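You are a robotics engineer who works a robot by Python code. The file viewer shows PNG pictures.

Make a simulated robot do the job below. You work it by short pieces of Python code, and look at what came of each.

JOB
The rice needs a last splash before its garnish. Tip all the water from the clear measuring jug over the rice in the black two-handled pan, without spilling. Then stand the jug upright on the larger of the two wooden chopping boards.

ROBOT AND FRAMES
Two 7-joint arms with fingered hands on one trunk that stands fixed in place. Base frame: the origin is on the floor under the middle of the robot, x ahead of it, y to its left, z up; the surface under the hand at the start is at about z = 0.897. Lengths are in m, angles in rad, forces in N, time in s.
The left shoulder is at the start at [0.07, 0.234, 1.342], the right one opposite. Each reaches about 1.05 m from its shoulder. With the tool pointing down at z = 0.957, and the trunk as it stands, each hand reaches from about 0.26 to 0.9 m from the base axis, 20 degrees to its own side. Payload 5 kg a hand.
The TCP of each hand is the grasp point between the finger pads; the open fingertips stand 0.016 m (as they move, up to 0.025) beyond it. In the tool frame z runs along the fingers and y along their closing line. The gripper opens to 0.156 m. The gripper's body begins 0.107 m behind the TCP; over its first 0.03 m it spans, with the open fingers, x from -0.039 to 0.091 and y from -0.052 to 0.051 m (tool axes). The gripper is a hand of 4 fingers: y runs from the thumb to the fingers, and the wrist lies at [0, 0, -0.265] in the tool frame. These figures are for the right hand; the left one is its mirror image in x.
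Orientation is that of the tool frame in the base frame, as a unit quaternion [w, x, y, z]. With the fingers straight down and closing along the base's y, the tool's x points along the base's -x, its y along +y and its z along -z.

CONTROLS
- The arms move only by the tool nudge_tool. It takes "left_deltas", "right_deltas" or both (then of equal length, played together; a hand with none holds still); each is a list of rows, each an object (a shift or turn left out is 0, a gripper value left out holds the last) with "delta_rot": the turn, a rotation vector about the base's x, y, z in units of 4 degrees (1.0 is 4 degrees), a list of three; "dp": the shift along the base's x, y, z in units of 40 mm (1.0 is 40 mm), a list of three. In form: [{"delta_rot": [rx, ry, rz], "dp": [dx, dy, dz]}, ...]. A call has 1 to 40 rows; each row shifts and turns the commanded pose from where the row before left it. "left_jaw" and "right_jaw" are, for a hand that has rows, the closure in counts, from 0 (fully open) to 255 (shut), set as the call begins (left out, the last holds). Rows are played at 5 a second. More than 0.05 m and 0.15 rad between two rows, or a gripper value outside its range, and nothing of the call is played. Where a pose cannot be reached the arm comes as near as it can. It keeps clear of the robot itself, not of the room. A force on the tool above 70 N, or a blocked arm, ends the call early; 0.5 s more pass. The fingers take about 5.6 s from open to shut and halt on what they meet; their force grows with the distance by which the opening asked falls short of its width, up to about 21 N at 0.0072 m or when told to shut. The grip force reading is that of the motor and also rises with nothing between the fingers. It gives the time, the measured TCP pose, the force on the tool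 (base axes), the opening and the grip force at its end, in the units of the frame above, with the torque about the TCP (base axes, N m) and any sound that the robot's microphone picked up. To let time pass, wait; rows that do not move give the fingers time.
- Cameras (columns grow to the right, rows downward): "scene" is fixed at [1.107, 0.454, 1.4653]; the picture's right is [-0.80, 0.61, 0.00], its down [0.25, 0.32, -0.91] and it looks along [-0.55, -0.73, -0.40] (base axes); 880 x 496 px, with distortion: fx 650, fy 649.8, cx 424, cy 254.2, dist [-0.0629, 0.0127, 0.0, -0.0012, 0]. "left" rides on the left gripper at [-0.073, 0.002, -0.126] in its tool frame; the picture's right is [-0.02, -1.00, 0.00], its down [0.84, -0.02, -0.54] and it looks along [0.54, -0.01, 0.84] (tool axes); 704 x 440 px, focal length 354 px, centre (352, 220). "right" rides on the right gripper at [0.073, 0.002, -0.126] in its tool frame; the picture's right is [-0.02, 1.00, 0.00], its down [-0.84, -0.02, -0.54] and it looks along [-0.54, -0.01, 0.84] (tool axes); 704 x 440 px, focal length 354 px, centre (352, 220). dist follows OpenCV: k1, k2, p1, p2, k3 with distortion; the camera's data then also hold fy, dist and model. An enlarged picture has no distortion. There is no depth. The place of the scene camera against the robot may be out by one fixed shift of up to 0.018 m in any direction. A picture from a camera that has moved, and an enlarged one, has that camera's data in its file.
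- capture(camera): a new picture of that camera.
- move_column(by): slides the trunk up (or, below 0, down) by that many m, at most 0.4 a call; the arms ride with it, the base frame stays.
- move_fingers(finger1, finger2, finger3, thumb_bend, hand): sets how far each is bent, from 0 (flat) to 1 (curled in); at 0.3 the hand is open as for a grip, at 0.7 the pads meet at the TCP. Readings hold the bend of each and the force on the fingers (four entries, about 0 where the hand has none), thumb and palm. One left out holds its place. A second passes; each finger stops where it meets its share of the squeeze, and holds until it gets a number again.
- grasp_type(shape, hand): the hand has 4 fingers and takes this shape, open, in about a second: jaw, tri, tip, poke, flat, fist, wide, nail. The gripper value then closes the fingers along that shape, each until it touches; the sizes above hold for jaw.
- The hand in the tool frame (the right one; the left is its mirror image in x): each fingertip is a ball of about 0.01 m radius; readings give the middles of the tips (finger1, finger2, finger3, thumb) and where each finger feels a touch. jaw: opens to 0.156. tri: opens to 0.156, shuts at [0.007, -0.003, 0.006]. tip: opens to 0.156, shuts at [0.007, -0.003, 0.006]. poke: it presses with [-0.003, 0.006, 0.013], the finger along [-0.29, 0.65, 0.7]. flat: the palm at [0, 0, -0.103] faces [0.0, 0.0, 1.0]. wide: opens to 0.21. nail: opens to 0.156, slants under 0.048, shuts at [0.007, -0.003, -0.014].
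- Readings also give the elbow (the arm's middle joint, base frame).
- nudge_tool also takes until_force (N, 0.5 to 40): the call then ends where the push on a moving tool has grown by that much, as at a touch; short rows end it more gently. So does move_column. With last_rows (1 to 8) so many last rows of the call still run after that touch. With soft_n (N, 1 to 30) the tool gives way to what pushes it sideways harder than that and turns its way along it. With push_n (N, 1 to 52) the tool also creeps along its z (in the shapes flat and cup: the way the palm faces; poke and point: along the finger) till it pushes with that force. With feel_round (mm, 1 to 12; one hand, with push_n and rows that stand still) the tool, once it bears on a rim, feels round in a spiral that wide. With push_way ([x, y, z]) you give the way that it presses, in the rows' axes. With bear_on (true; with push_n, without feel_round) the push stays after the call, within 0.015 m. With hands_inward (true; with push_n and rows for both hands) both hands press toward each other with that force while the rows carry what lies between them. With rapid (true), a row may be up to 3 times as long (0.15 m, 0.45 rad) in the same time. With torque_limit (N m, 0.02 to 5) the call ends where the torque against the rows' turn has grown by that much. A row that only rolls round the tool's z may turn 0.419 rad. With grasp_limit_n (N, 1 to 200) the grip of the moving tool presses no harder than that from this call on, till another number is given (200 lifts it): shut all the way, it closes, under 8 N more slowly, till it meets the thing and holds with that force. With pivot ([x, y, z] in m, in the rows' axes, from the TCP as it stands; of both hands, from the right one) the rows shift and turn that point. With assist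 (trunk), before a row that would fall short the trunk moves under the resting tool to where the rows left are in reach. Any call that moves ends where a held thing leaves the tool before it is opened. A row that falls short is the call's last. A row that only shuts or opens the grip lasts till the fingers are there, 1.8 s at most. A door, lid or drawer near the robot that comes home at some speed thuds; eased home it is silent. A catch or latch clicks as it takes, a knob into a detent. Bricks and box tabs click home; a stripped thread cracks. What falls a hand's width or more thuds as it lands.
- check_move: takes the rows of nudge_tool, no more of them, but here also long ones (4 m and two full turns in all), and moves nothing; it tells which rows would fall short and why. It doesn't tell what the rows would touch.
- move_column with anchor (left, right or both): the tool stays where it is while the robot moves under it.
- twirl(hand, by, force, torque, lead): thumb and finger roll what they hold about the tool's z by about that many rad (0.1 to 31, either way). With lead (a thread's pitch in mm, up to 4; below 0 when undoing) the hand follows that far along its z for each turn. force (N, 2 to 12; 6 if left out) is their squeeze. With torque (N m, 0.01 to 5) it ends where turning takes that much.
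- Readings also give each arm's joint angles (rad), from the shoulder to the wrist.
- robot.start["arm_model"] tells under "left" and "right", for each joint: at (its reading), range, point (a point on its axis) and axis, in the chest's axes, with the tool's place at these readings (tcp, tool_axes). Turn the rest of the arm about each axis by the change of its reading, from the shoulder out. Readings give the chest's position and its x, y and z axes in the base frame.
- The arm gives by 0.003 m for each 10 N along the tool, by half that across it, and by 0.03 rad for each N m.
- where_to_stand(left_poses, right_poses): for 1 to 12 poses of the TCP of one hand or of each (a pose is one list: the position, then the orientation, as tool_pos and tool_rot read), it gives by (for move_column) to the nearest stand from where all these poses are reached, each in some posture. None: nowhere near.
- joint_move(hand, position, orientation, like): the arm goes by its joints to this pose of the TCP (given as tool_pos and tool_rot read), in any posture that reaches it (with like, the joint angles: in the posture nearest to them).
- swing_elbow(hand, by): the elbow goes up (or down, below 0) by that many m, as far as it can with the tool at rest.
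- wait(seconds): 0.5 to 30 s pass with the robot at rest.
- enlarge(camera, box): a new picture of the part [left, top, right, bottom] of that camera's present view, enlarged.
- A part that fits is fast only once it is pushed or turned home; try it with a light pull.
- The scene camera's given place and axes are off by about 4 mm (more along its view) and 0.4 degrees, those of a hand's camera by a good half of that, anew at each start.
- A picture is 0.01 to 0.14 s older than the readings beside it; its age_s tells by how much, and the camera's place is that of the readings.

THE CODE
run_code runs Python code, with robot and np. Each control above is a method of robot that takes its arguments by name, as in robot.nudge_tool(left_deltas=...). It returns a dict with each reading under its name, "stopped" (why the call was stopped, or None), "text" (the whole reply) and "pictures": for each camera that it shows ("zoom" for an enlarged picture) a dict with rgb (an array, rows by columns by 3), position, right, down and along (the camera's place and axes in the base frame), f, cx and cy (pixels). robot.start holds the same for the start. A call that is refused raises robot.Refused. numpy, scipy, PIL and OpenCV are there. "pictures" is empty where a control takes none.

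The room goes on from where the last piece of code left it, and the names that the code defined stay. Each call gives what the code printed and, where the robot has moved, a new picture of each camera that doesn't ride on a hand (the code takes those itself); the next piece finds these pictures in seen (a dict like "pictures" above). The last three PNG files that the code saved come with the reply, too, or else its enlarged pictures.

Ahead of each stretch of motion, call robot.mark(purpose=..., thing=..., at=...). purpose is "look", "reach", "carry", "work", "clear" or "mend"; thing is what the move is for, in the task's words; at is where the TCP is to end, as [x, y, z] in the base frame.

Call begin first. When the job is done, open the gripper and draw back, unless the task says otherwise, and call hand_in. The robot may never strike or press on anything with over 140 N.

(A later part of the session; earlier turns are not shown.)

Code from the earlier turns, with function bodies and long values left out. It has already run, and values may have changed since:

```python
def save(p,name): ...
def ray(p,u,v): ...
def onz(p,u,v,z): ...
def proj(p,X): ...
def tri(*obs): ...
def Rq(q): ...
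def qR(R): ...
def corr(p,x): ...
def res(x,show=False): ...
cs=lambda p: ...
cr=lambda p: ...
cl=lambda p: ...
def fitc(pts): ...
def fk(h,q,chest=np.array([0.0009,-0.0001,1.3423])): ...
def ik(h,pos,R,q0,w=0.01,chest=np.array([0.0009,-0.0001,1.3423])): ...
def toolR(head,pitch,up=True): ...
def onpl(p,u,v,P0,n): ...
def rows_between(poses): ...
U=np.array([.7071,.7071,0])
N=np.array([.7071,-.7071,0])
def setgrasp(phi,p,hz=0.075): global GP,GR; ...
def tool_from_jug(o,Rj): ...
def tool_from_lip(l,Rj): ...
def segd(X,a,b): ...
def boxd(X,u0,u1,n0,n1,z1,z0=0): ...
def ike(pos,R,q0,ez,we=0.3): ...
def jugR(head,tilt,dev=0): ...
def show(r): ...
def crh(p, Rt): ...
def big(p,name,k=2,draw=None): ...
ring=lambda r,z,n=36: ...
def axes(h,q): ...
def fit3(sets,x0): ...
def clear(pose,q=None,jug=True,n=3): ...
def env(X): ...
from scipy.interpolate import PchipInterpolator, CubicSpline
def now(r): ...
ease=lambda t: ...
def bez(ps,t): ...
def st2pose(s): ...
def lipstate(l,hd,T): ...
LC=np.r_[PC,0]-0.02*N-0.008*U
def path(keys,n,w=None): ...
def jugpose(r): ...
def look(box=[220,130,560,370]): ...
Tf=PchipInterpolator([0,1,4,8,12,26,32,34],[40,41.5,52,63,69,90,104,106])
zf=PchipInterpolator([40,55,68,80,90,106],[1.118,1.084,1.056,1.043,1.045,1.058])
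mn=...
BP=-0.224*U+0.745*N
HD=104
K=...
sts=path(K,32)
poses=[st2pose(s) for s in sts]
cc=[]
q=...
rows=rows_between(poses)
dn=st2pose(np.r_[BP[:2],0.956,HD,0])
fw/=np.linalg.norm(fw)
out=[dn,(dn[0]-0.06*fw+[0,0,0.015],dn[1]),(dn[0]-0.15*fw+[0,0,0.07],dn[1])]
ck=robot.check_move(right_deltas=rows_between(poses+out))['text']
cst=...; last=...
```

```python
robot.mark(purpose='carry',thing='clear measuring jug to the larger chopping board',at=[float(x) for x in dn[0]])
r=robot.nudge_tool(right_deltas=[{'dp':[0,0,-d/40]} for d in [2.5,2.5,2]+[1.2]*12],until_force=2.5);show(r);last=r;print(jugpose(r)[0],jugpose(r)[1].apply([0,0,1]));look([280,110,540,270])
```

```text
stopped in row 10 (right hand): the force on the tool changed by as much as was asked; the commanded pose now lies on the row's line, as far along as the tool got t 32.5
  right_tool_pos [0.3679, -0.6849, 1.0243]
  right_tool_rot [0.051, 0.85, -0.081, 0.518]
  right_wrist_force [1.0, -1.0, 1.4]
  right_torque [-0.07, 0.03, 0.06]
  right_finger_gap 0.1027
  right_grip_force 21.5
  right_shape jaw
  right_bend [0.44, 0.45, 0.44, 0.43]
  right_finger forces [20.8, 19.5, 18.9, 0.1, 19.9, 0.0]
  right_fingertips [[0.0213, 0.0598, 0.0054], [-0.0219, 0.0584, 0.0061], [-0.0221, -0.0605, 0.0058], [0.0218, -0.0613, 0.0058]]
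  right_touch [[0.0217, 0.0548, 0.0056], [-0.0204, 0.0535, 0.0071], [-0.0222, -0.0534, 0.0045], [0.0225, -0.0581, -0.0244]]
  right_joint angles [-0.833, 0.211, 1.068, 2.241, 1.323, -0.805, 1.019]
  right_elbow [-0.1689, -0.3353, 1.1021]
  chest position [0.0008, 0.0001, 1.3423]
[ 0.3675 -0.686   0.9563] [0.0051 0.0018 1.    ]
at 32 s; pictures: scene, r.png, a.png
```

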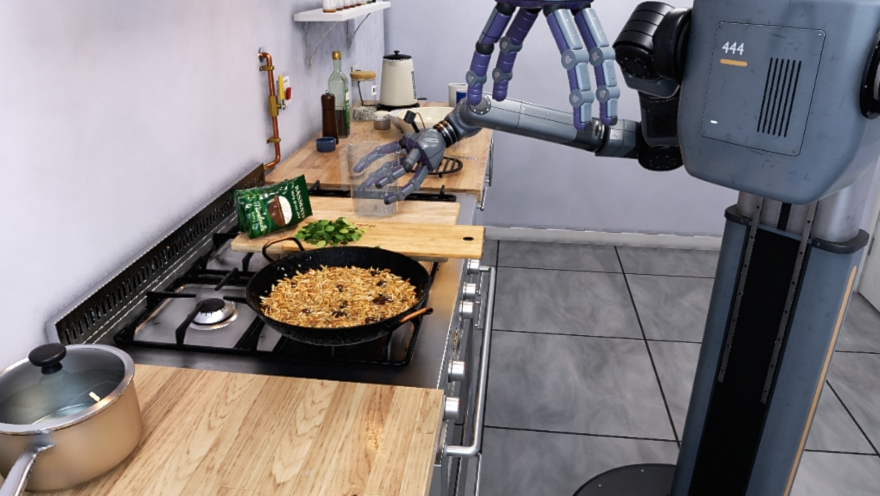

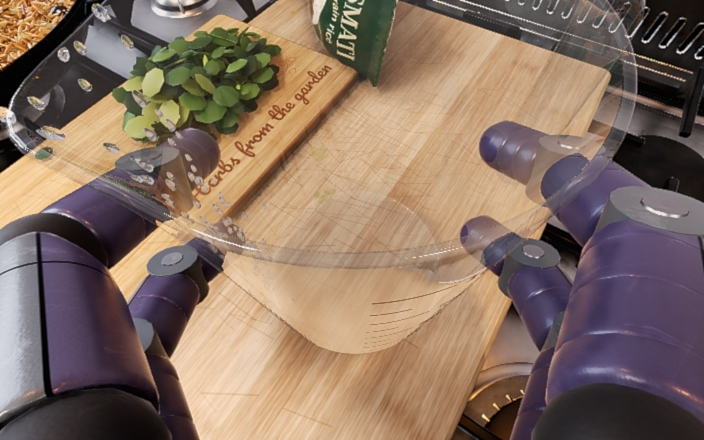

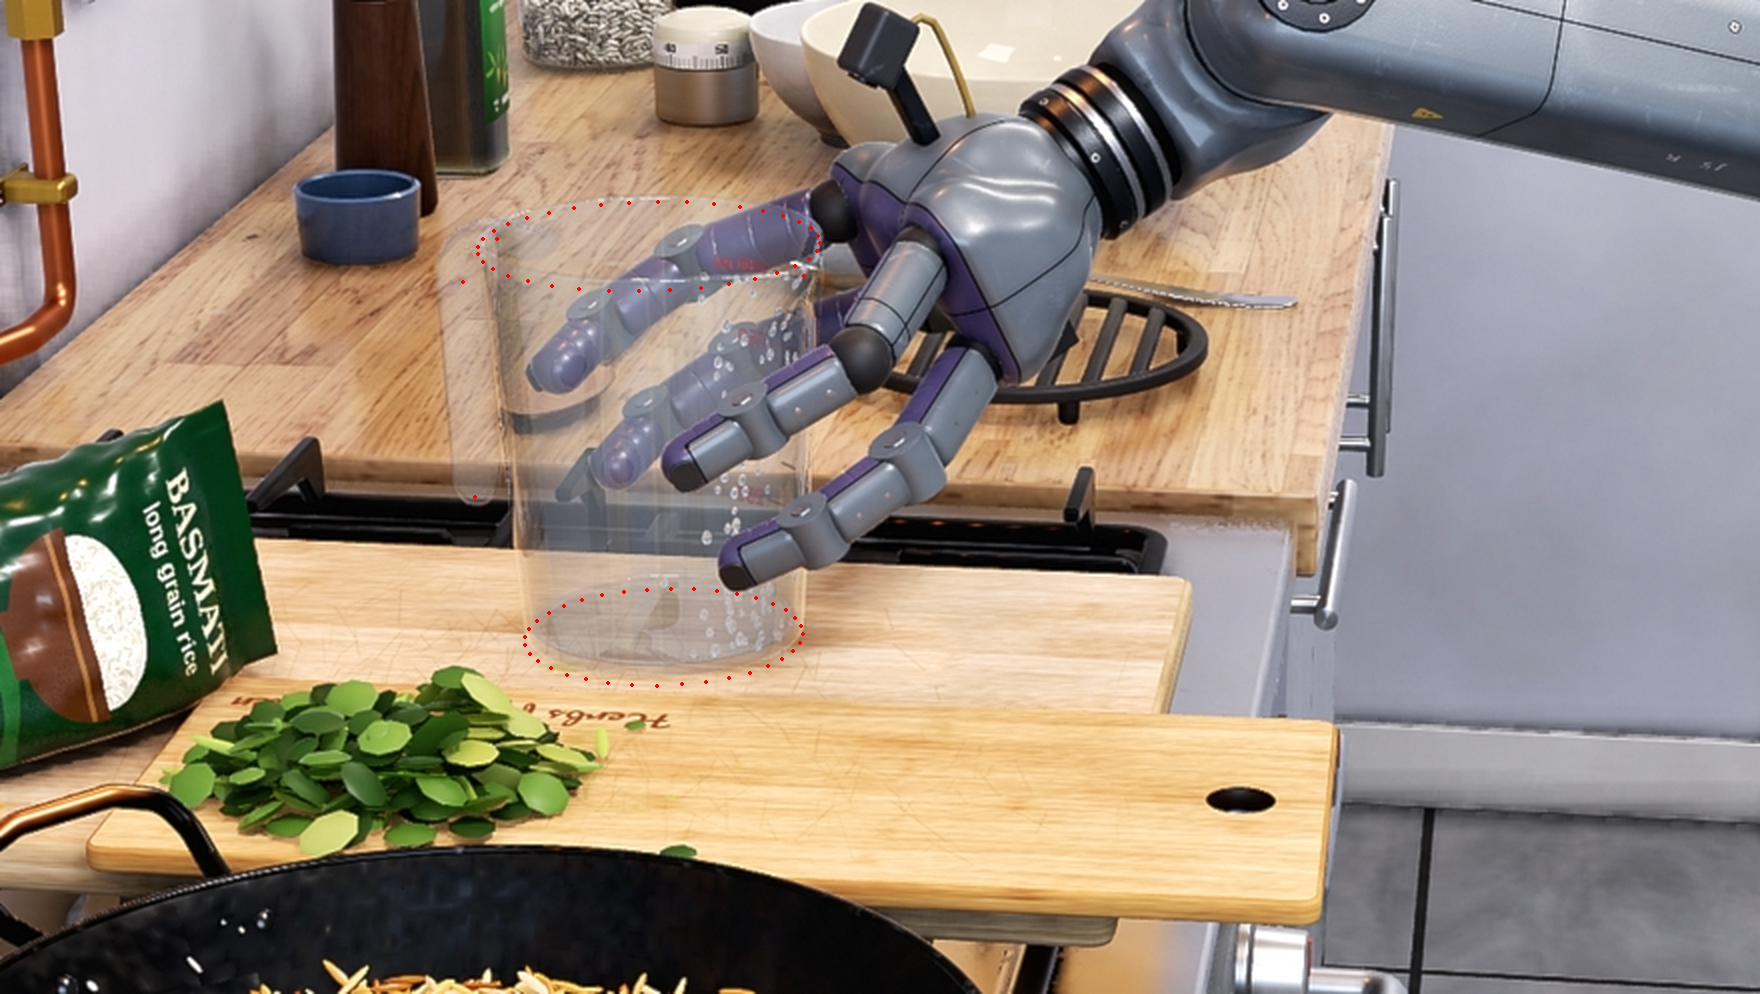

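```python
p0,R0=now(last)
out=[(p0,R0)]*5+[(bez([p0,p0-0.085*fw+[0,0,0.008],p0-0.16*fw+[0,0,0.065]],ease(t)),R0) for t in np.linspace(0,1,12)]
rows=rows_between(out);ck=robot.check_move(right_deltas=rows)['text'];print(ck)
if ck.startswith('every row'):
    robot.mark(purpose='clear',thing='clear measuring jug',at=[float(x) for x in out[-1][0]])
    r=robot.nudge_tool(right_deltas=rows,right_jaw=0);show(r);last=r
    save(robot.capture(camera='right')['pictures']['right'],'r.png')
    big(robot.enlarge(camera='scene',box=[260,120,520,270])['pictures']['zoom'],'a.png',1)
    big(robot.enlarge(camera='scene',box=[180,220,500,410])['pictures']['zoom'],'b.png',2)
```

```text
every row is in reach
right fingertips at the last pose, as now bent (base frame): [[0.215, -0.717, 1.106], [0.196, -0.712, 1.067], [0.218, -0.595, 1.067], [0.238, -0.597, 1.106]]
None t 37.3
  right_tool_pos [0.2101, -0.6565, 1.0888]
  right_tool_rot [0.049, 0.85, -0.081, 0.518]
  right_wrist_force [-0.3, 0.0, 0.1]
  right_torque [-0.01, -0.01, -0.05]
  right_finger_gap 0.1561
  right_grip_force 0.0
  right_shape jaw
  right_bend [0.3, 0.3, 0.3, 0.3]
  right_finger forces [0.0, 0.0, 0.0, 0.0, 0.1, 0.0]
  right_fingertips [[0.0219, 0.0881, 0.0053], [-0.0216, 0.0869, 0.0071], [-0.0222, -0.0879, 0.0063], [0.0225, -0.0883, 0.0065]]
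  right_joint angles [-0.864, -0.113, 1.487, 2.393, 1.693, -1.138, 0.787]
  right_elbow [-0.1953, -0.2248, 1.1091]
  chest position [0.0007, -0.0, 1.3422]
at 37 s; pictures: scene, r.png, a.png, b.png
```

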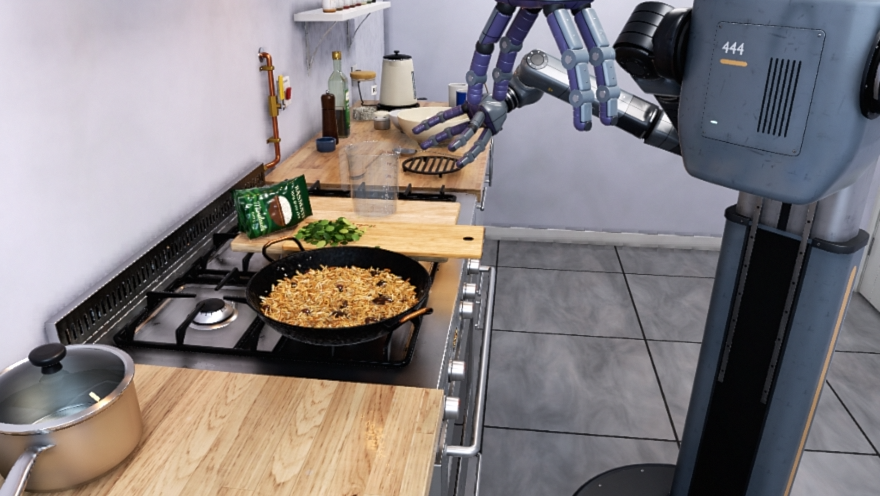

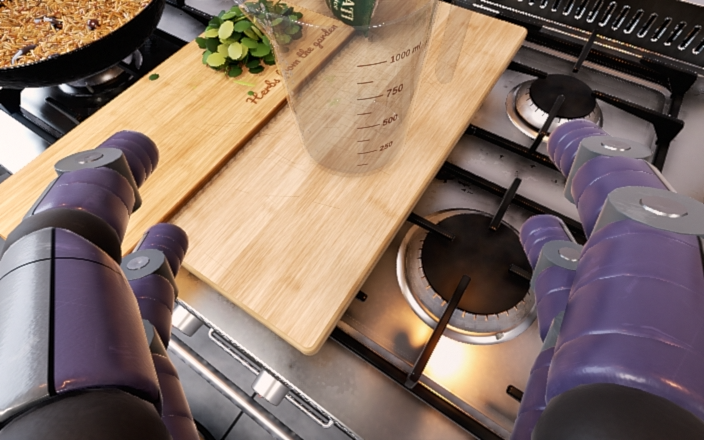

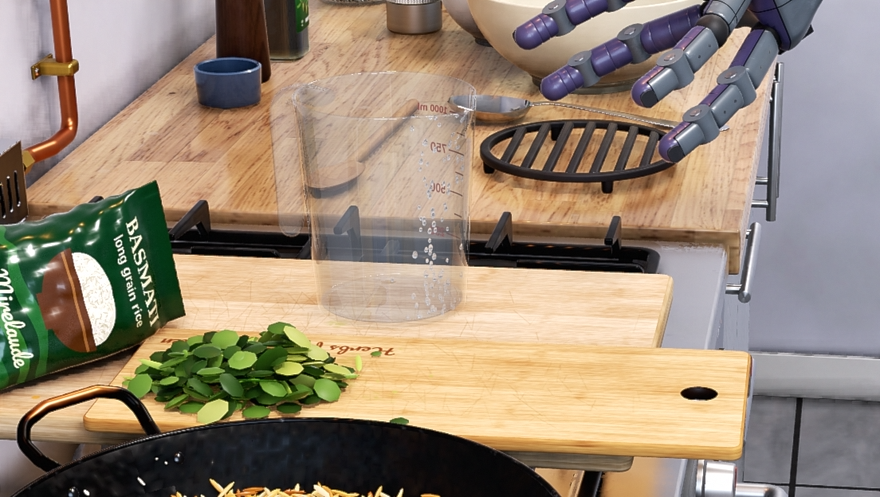

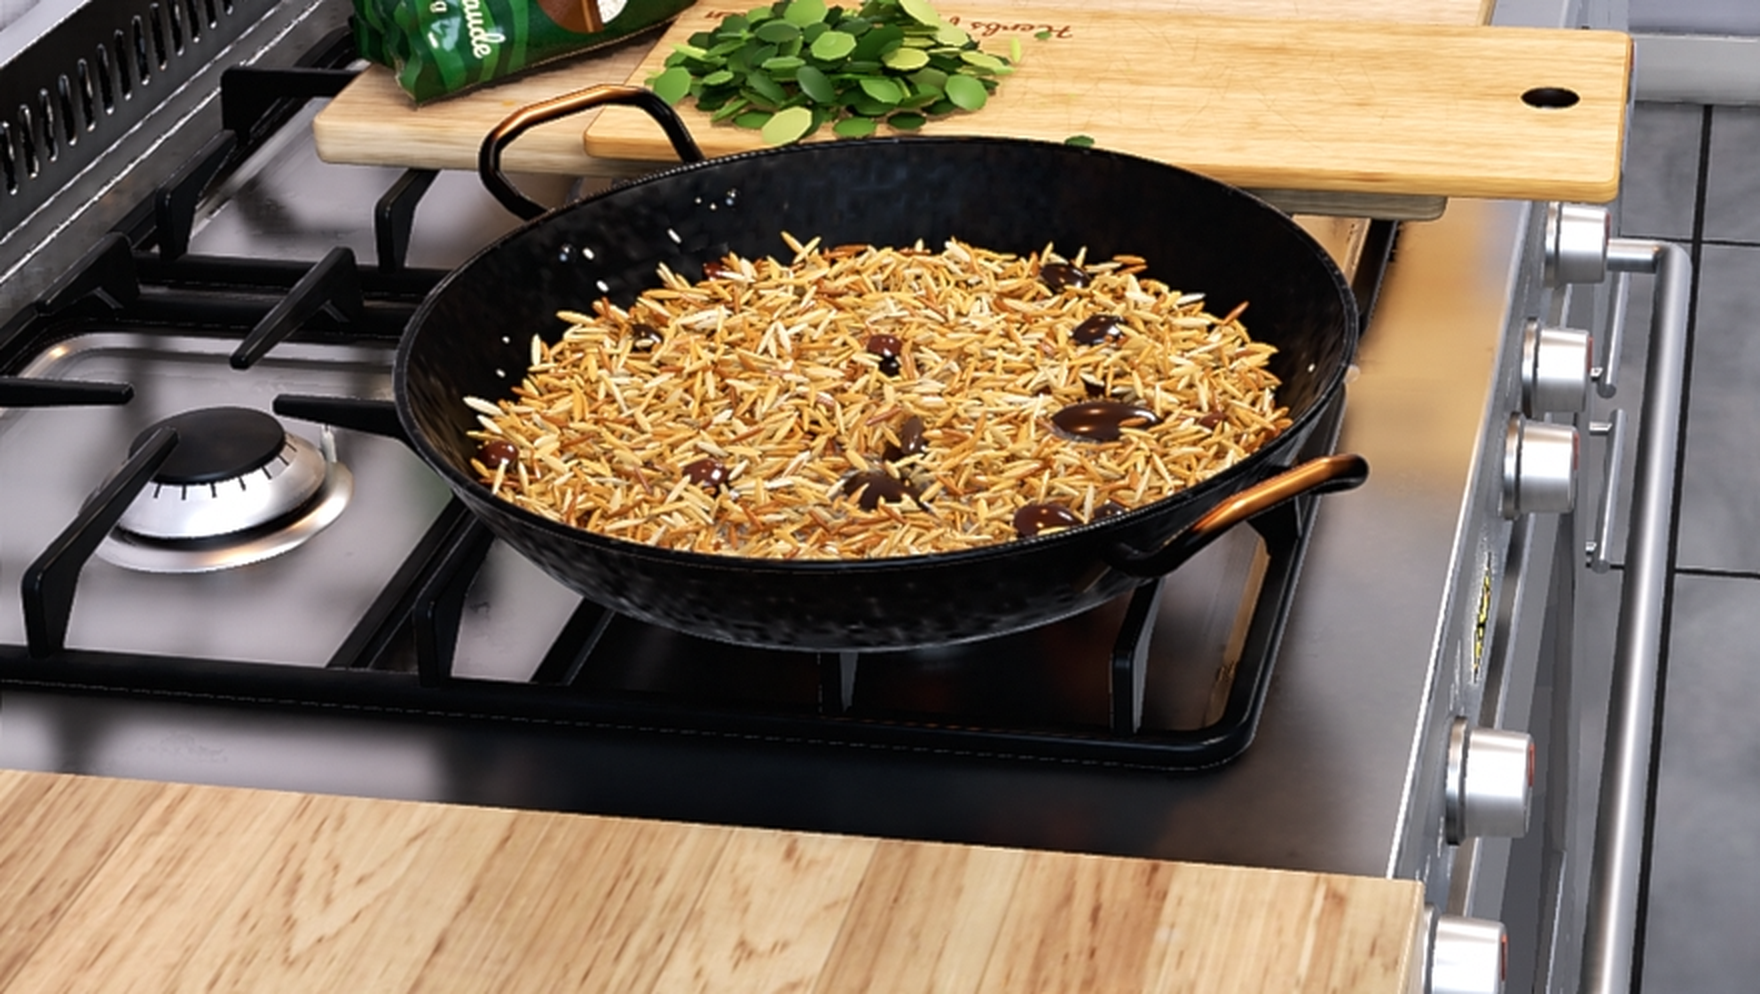

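Request:
hand_in()

```text
Handed in.
```

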